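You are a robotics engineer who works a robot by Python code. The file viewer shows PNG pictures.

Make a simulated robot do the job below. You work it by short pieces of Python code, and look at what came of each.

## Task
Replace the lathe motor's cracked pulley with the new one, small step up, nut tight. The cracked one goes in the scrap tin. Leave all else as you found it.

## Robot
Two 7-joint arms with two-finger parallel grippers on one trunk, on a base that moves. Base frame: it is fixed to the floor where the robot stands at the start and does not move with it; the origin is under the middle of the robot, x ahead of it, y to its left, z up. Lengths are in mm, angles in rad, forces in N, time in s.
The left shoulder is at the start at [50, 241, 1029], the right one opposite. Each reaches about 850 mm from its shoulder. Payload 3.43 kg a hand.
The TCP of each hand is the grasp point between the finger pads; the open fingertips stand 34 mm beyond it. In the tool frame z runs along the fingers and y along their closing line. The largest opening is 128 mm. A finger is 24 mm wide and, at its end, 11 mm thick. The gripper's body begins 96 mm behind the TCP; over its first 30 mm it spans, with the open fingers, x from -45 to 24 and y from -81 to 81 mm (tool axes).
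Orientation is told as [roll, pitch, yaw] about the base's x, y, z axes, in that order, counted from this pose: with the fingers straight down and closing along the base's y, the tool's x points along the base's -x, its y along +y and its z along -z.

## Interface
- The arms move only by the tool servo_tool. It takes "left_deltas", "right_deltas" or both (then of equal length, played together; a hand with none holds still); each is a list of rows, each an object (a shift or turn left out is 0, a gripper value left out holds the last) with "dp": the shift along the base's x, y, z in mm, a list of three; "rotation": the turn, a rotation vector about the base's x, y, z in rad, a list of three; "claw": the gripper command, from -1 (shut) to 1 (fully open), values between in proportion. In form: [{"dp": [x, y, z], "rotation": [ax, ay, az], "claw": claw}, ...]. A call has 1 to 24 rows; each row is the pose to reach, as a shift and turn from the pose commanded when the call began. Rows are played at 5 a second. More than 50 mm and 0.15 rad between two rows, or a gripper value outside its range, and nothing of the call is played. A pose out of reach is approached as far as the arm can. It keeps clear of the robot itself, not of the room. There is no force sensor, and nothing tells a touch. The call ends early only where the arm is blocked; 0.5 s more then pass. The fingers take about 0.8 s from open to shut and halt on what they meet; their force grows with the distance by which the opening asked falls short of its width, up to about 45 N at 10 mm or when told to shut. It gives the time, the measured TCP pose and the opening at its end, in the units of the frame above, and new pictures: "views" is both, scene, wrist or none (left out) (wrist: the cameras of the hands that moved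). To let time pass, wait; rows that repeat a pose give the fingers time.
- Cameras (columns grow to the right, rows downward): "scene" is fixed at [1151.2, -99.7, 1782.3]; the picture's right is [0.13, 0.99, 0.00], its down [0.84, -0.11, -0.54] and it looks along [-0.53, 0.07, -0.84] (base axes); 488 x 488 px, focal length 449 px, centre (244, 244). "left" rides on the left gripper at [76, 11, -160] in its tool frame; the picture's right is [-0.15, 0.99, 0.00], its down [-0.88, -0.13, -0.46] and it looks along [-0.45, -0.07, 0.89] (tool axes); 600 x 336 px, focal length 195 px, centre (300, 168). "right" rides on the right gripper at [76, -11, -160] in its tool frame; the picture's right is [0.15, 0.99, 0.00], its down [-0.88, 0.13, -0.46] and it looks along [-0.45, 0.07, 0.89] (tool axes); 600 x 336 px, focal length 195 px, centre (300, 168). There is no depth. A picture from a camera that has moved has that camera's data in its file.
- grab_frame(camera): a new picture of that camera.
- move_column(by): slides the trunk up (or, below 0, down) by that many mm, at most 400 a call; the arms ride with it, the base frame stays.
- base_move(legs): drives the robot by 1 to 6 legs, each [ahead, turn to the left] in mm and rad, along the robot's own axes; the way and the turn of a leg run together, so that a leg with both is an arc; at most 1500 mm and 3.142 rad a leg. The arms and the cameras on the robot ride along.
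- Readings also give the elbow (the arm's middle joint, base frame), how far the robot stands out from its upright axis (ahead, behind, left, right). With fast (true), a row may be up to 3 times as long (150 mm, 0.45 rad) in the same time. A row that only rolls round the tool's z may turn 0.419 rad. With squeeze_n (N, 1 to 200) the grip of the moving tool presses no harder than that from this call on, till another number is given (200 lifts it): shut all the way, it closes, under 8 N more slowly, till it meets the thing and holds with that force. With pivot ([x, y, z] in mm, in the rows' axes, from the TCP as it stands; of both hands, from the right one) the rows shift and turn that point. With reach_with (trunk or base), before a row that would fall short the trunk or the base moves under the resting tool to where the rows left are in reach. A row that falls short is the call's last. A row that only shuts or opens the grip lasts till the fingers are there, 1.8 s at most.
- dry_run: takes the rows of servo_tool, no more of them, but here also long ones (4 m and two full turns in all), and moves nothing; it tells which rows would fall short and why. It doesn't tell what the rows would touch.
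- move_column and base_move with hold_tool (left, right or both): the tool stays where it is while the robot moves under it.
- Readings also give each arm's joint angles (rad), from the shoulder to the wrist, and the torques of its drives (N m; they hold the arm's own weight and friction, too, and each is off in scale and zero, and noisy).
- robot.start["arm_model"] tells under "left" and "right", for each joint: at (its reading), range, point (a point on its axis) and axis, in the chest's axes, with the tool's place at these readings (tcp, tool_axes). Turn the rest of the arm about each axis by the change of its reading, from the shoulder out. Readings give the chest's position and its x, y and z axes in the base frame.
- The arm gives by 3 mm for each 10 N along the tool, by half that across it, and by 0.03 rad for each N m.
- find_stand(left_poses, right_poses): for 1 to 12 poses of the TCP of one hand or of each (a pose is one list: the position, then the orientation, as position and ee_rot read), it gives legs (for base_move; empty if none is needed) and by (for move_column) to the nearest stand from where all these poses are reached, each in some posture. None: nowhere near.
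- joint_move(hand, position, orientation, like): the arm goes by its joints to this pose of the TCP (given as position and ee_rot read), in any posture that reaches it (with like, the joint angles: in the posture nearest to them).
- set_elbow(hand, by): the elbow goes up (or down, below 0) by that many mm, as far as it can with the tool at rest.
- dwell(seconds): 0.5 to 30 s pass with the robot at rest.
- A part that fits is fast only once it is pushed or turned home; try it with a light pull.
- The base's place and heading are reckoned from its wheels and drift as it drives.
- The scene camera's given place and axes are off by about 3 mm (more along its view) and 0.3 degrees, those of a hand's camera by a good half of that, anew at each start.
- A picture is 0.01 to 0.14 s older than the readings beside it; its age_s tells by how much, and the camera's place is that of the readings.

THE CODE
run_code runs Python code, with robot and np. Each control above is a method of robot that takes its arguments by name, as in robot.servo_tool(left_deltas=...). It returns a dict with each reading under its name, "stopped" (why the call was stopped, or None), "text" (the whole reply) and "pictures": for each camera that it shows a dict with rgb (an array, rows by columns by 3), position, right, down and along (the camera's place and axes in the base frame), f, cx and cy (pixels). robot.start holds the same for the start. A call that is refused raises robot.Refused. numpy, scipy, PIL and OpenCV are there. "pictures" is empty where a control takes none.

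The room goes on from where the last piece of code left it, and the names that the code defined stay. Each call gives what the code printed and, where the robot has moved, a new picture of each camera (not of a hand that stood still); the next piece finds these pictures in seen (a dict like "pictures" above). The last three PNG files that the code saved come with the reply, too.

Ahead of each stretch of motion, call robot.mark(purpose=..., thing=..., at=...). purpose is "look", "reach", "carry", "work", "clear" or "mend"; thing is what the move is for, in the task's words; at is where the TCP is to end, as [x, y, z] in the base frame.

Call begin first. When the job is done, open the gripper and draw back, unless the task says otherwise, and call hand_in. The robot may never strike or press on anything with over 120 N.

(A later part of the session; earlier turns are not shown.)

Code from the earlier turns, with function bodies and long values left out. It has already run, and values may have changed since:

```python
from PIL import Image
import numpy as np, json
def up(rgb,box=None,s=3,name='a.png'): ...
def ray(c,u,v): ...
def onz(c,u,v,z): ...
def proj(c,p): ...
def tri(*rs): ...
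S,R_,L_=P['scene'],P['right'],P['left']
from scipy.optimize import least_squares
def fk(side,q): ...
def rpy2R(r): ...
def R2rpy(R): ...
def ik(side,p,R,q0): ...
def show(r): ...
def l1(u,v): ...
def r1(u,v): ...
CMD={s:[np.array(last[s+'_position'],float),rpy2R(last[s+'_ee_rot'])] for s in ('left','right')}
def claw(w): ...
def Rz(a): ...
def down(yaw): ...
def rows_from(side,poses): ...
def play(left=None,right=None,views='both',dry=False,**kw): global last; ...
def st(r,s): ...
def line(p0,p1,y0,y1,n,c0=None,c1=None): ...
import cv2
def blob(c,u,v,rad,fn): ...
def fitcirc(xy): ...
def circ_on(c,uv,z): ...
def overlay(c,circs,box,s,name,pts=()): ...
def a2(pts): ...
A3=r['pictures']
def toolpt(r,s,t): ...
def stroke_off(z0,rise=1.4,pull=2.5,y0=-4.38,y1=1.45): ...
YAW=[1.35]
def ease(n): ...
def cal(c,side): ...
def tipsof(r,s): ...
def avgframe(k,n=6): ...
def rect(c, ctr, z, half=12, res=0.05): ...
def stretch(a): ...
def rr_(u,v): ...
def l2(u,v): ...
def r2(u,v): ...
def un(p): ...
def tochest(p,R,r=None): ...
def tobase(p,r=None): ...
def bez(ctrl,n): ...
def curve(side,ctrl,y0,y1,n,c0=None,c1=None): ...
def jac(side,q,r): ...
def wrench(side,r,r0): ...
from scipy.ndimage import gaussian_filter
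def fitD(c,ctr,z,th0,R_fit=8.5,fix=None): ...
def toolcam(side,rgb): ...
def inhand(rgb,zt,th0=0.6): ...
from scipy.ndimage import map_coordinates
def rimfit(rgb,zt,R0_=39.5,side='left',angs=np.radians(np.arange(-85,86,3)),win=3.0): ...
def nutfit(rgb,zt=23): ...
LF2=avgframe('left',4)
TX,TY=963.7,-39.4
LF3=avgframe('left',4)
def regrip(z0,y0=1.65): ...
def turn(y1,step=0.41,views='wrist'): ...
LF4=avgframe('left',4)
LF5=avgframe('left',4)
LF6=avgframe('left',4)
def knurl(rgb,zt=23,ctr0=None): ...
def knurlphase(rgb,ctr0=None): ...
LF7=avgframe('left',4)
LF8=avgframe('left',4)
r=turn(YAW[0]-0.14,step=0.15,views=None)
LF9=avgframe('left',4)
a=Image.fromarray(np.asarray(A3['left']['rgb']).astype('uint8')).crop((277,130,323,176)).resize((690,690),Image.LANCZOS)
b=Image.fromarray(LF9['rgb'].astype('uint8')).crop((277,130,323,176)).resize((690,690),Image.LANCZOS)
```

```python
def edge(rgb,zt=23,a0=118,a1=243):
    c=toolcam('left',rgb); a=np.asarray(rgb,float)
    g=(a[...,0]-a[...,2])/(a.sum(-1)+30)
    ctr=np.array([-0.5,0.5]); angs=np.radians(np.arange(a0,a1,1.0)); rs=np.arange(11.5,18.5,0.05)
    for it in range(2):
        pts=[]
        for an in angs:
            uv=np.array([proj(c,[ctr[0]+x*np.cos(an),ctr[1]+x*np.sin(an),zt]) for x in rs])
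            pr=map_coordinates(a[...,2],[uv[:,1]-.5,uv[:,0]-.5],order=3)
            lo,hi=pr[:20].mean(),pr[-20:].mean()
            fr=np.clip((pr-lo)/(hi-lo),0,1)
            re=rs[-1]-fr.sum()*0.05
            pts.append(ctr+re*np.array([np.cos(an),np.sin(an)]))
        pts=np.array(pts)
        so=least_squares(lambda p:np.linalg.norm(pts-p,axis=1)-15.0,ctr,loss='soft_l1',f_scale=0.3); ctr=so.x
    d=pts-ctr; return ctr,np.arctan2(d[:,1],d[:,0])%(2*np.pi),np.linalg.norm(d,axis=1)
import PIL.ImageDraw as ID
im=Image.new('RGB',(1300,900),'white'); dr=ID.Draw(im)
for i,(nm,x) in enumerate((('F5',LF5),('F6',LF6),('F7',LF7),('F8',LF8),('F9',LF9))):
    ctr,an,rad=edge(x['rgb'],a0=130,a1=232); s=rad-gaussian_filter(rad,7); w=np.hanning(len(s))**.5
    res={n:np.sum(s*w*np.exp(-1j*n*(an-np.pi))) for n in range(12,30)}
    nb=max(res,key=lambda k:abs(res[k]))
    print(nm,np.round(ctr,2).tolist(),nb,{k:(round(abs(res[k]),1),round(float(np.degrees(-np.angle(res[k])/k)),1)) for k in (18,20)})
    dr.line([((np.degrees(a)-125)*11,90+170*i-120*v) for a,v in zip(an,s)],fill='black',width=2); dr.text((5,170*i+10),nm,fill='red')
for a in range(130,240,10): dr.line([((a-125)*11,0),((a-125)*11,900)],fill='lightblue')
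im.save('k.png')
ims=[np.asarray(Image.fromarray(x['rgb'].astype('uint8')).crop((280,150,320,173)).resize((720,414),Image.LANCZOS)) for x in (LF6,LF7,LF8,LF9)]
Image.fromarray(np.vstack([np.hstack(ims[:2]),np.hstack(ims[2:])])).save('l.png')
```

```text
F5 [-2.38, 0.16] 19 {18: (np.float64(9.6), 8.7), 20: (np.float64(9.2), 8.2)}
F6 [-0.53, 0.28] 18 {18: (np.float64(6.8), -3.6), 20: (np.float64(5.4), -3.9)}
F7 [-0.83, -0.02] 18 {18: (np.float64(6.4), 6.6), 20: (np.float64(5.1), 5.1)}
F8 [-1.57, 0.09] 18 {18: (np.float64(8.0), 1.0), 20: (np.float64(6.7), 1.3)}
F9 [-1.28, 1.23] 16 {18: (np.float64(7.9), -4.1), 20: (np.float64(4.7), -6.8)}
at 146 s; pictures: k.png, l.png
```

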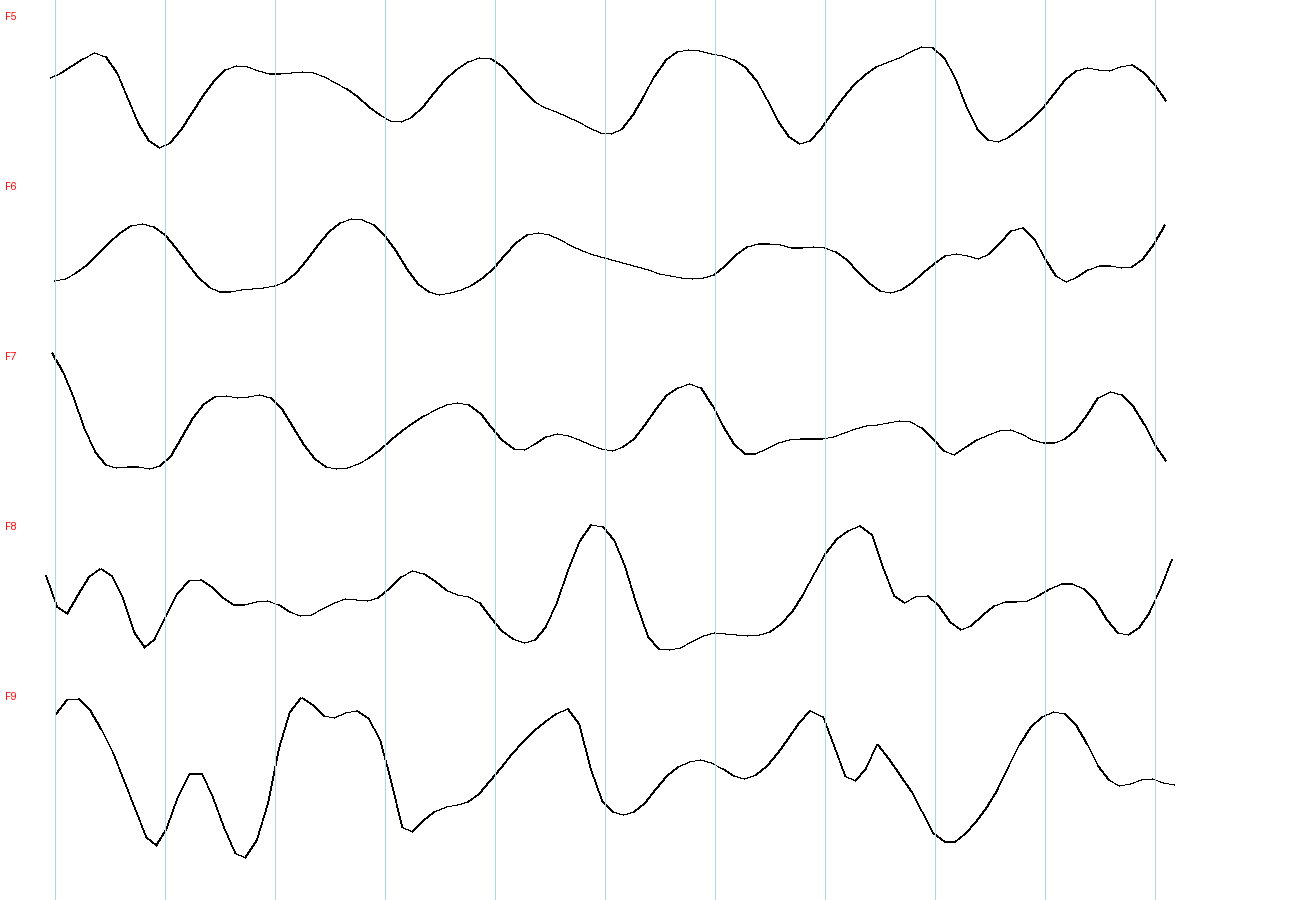

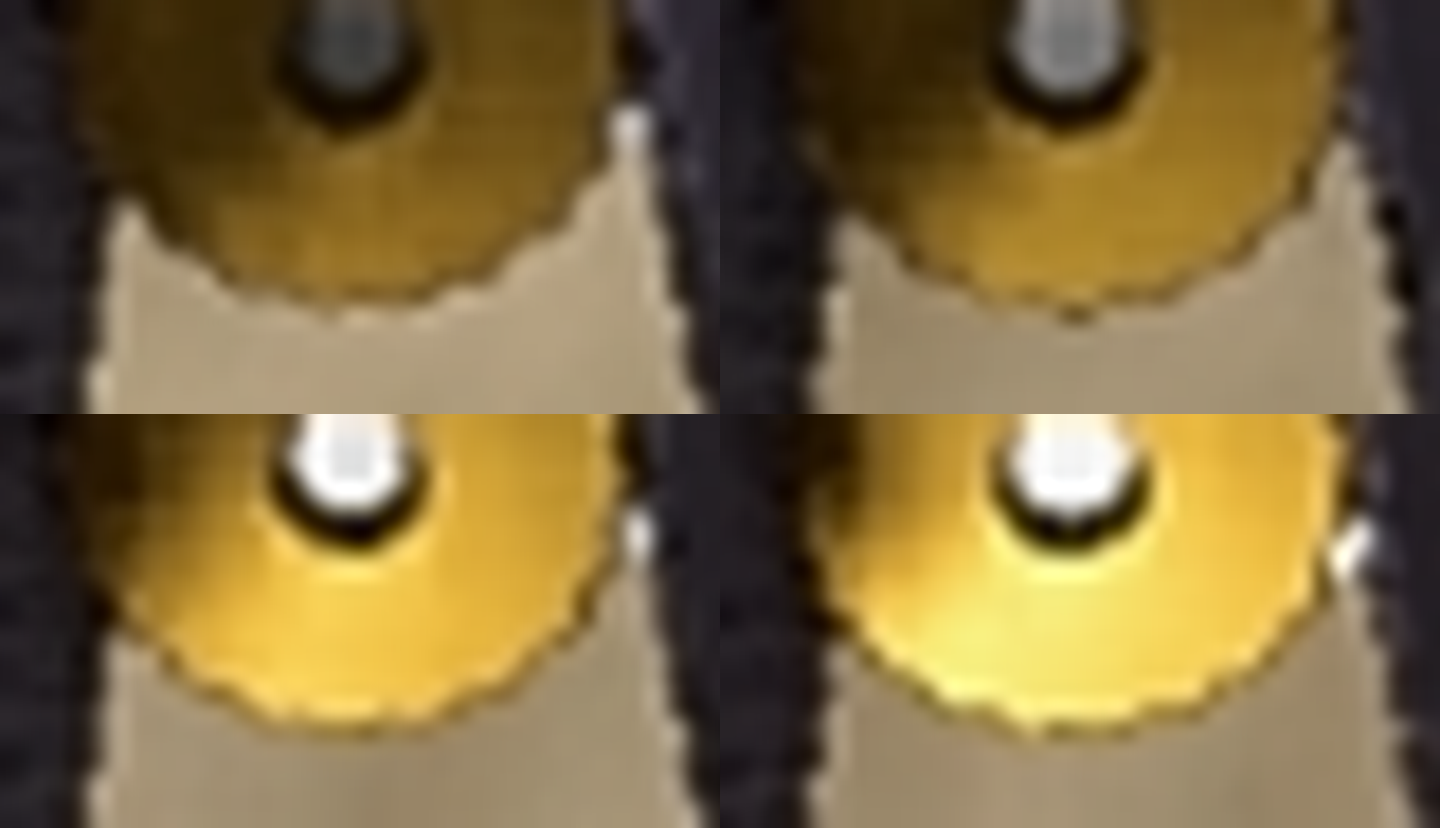

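```python
def edge2(rgb,zt=23,a0=125,a1=236):
    c=toolcam('left',rgb); a=np.asarray(rgb,float)
    # classify against the local table colour: distance from it, saturating
    ctr=np.array([-0.8,0.3]); angs=np.radians(np.arange(a0,a1,1.0)); rs=np.arange(12,18.5,0.05)
    M=[]
    for an in angs:
        uv=np.array([proj(c,[ctr[0]+x*np.cos(an),ctr[1]+x*np.sin(an),zt]) for x in rs])
        M.append(np.stack([map_coordinates(a[...,k],[uv[:,1]-.5,uv[:,0]-.5],order=3) for k in range(3)],-1))
    return angs,rs,np.array(M)
STEP=[]
for i in range(6):
    r=turn(YAW[0]-0.1,step=0.15,views=None); x=avgframe('left',4); STEP.append((YAW[0],r,x))
    if r['stopped']: break
strips=[]
for y,x in [(-1.35,LF6),(-1.49,LF7),(-1.77,LF8),(-1.91,LF9)]+[(s[0],s[2]) for s in STEP]:
    an,rs,M=edge2(x['rgb']); im=cv2.resize(M.transpose(1,0,2),(111*8,100)); 
    sh=int(round(np.degrees(-1.35-y)*8)); can=np.zeros((104,111*8+560,3)); can[:100,sh:sh+111*8]=im; strips.append(can)
Image.fromarray(np.clip(np.vstack(strips),0,255).astype('uint8')).save('k.png')
```

```text
total 33.29 z 1048.0 cmd 1048.6 yaw err 0.013 tau [11.68, -1.12, 5.41, -3.11, -0.71, -0.04, -0.51] w 29.9 q7 -0.597
total 33.39 z 1047.9 cmd 1048.6 yaw err 0.024 tau [12.8, -1.54, 6.18, -3.44, -0.93, 0.14, -0.89] w 30.2 q7 -0.686
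total 33.49 z 1048.6 cmd 1048.5 yaw err 0.014 tau [12.97, -0.09, 5.79, -3.15, -1.09, 0.37, -0.7] w 30.6 q7 -0.791
total 33.59 z 1047.3 cmd 1048.5 yaw err 0.008 tau [13.42, -1.48, 6.64, -3.15, -1.04, 0.31, -0.56] w 30.8 q7 -0.894
total 33.69 z 1047.3 cmd 1048.5 yaw err 0.004 tau [13.9, -1.57, 6.8, -3.39, -0.92, 0.63, -0.39] w 30.3 q7 -0.991
total 33.79 z 1047.3 cmd 1048.5 yaw err 0.005 tau [13.01, -1.6, 6.37, -3.06, -0.92, 0.73, -0.46] w 30.2 q7 -1.1
at 149 s; pictures: scene, left, k.png
```

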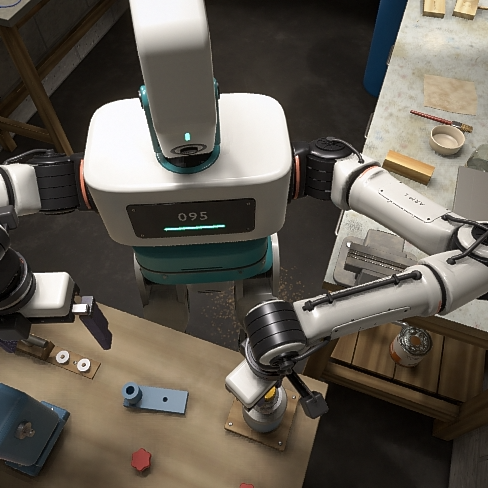

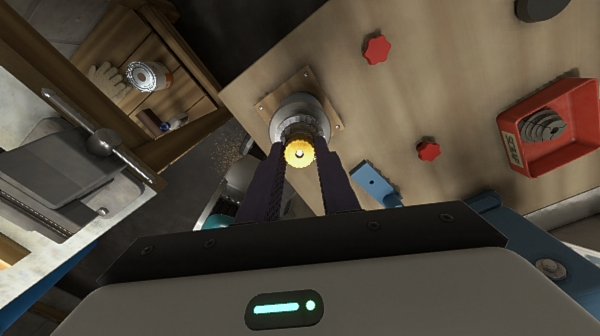

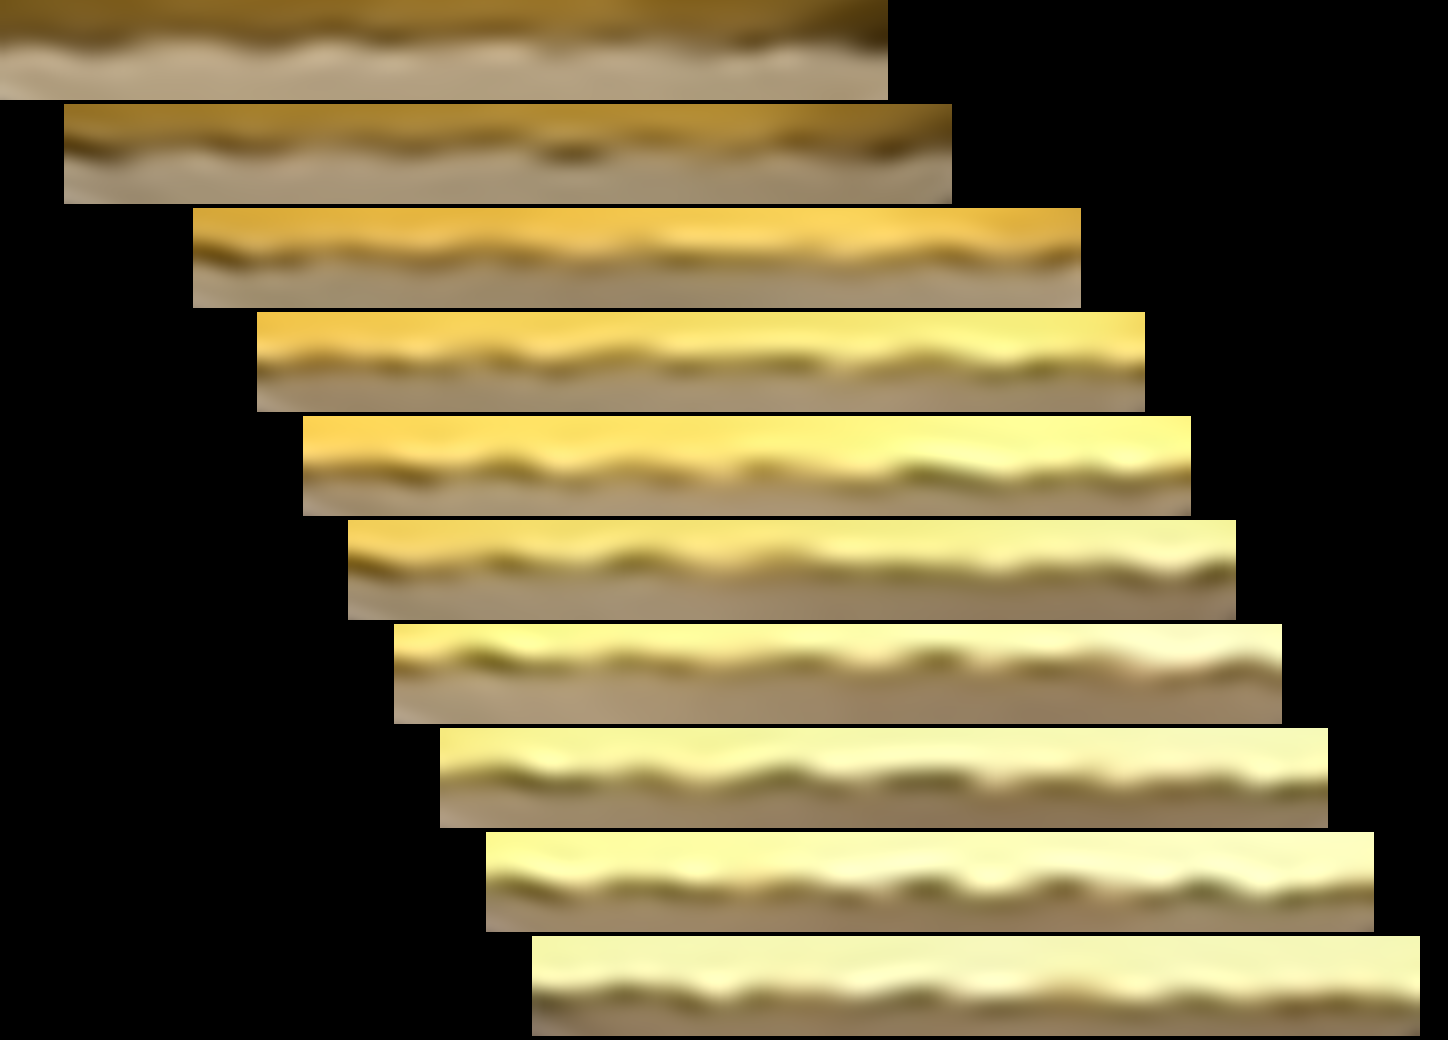

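```python
p=CMD['left'][0].copy(); y=YAW[0]
end=[900,130,1190]
robot.mark(purpose='clear',thing="nut",at=end)
r=play(left=[(p,down(y+0.01),claw(60))],views=None); print(r['left_grip_width'])
path=curve('left',[[TX,TY,1150],[935,30,1190],end],y,y+0.9,9,claw(60),1.0)
r=play(left=path); st(r,'left'); print([l for l in r['text'].split('\n') if 'reach' in l])
FS=avgframe('scene',4); FL=avgframe('left',4); FR=avgframe('right',6)
a=np.asarray(Image.fromarray(S['rgb'].astype('uint8')).crop((0,290,340,488)).resize((1190,693),Image.LANCZOS))
b=np.asarray(Image.fromarray(FS['rgb'].astype('uint8')).crop((0,290,340,488)).resize((1190,693),Image.LANCZOS))
Image.fromarray(np.vstack([a,b])).save('s.png')
up(FR['rgb'],(225,90,490,225),5,'r.png')
u,v=proj(FL,[963.5,-39.3,1000]); up(FL['rgb'],(int(u-45),int(v-45),int(u+45),int(v+45)),10,'l.png')
```

```text
59.6
left t 152.8 pos [899.0, 130.2, 1188.9] rot [-0.002, 0.003, -1.616] w 128.2 
   cmd [ 900.  130. 1190.] q [2.299, 1.042, -1.539, 1.993, 2.218, -1.991, -0.452] 
   tau [8.43, -4.36, 3.97, -3.42, -0.11, -0.16, -0.14] elbow [780.2, 371.2, 1295.1] chest [568.3, -116.2, 1176.9]
[]
at 153 s; pictures: scene, left, s.png, r.png, l.png
```

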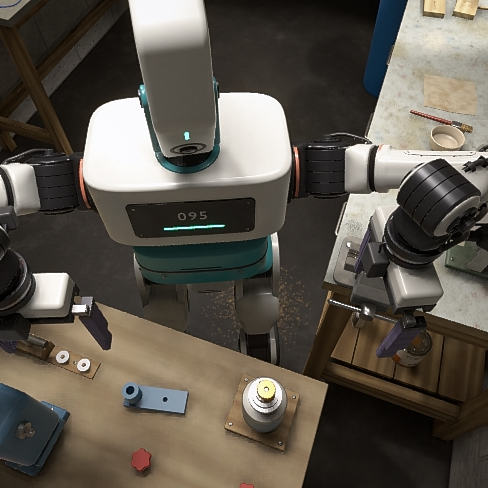

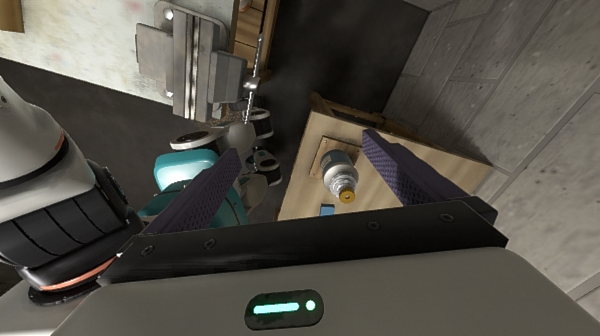

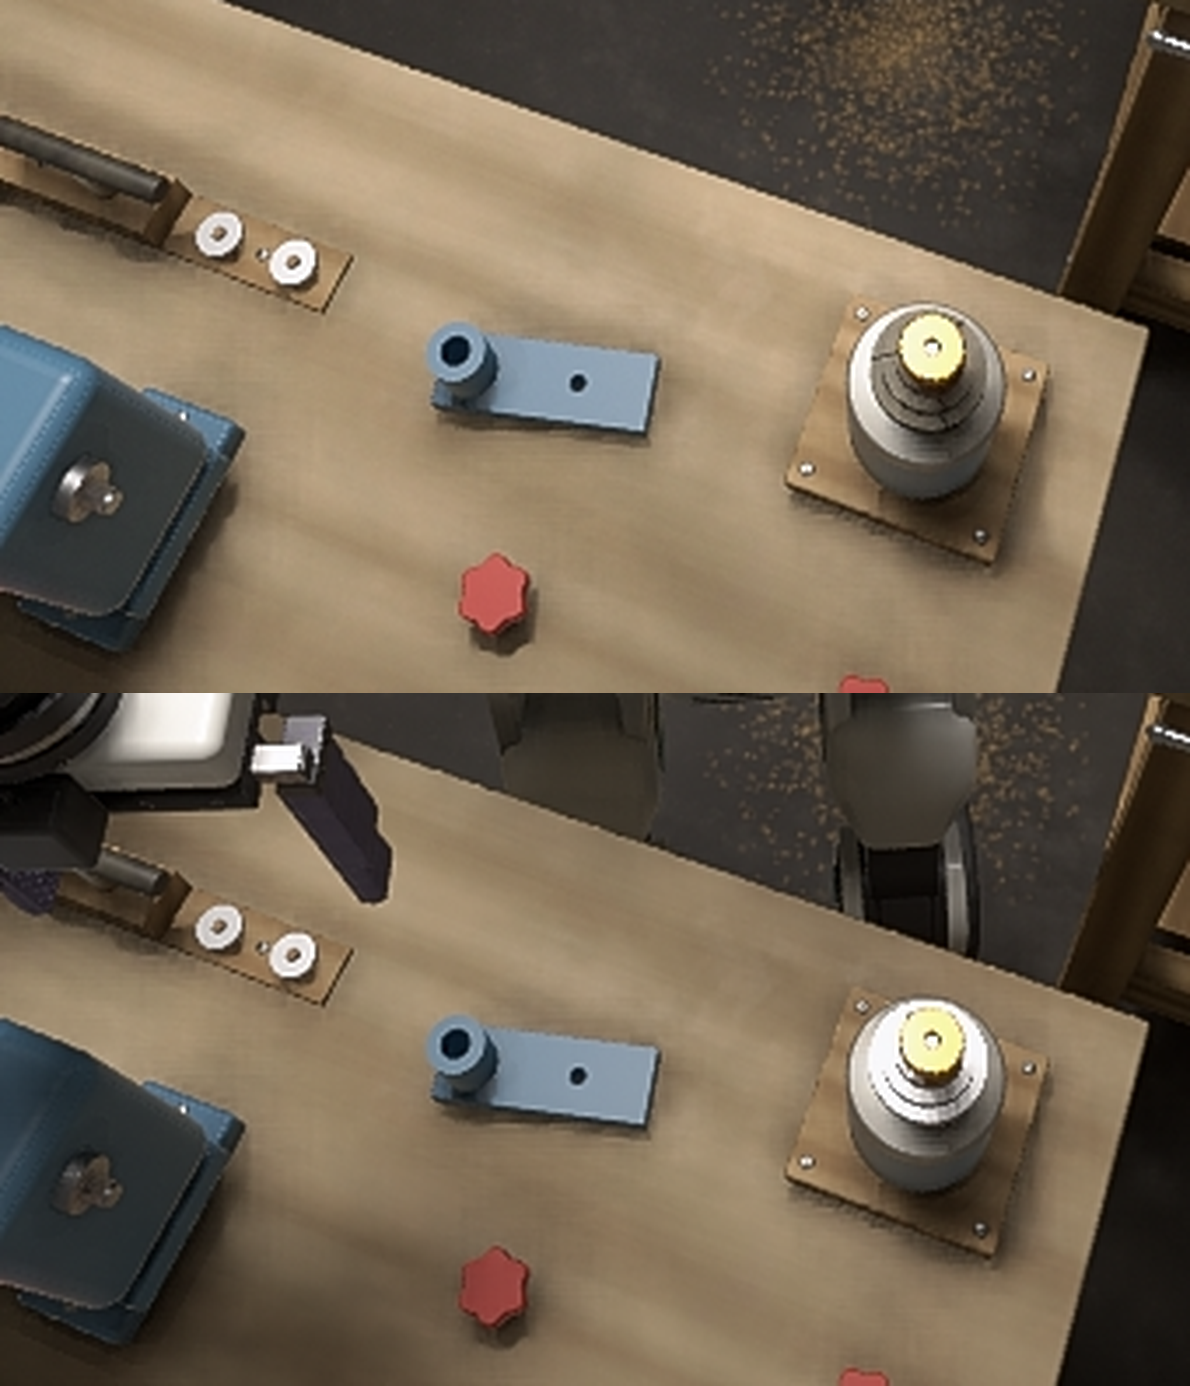

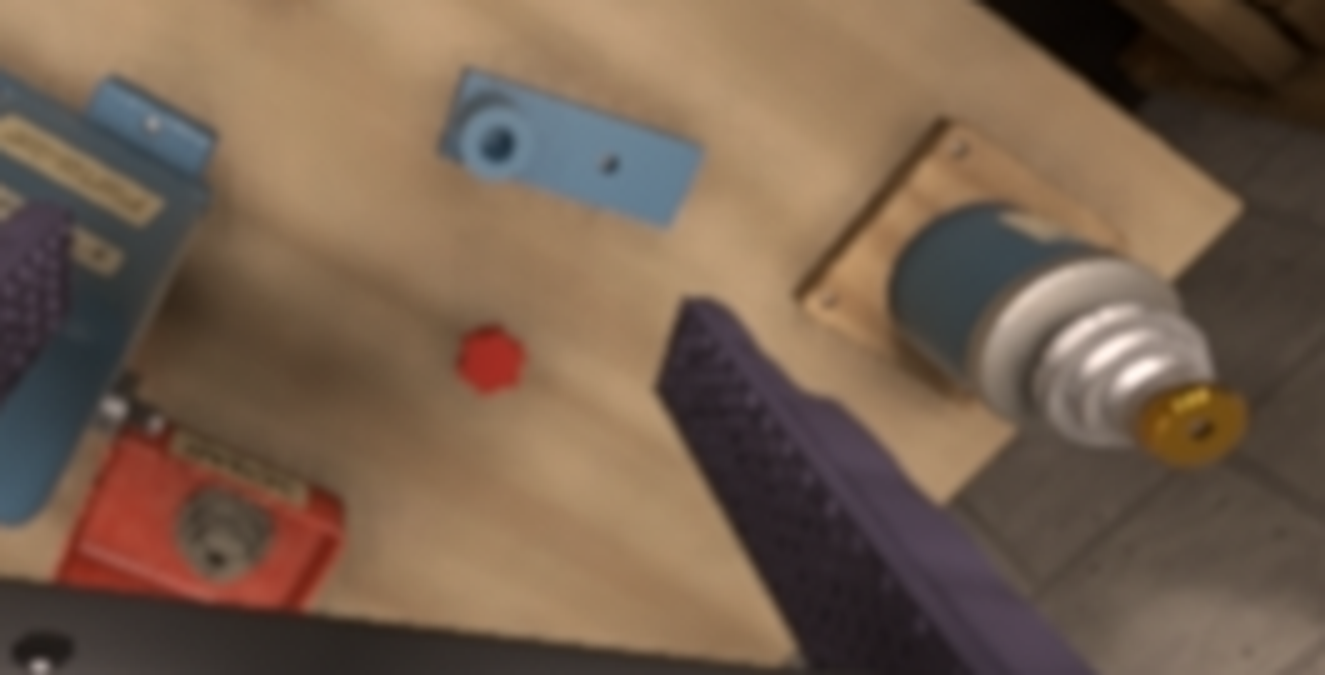

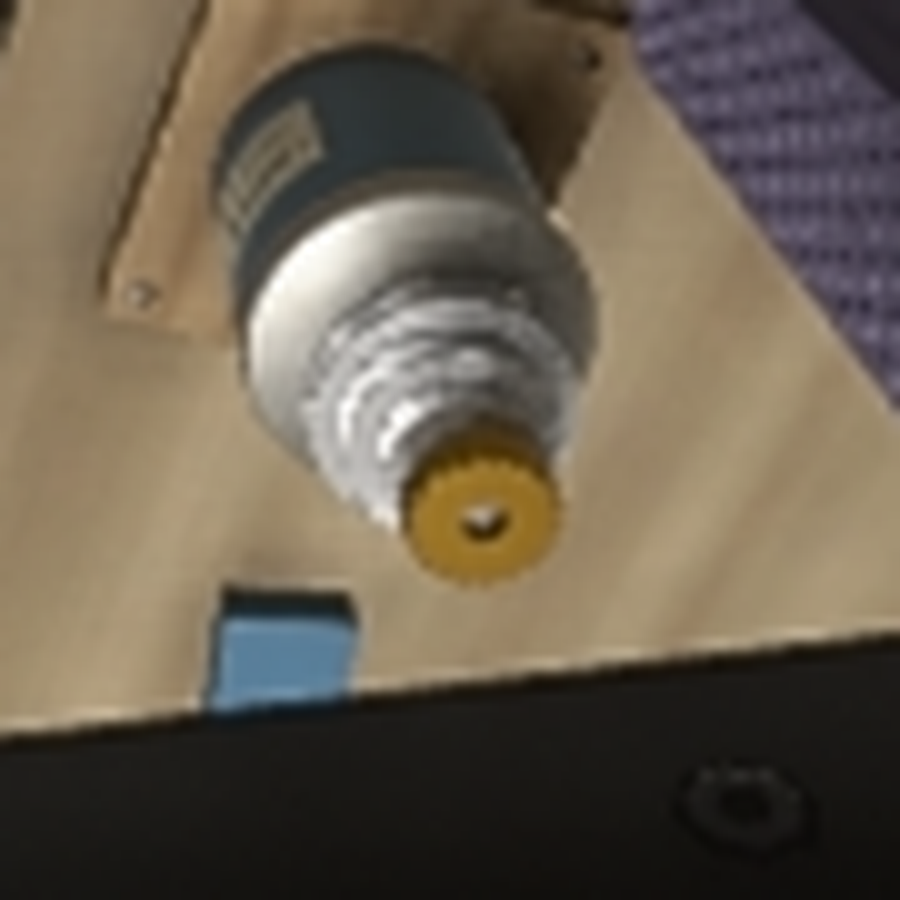

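Request:
hand_in()

```text
Handed in.
```

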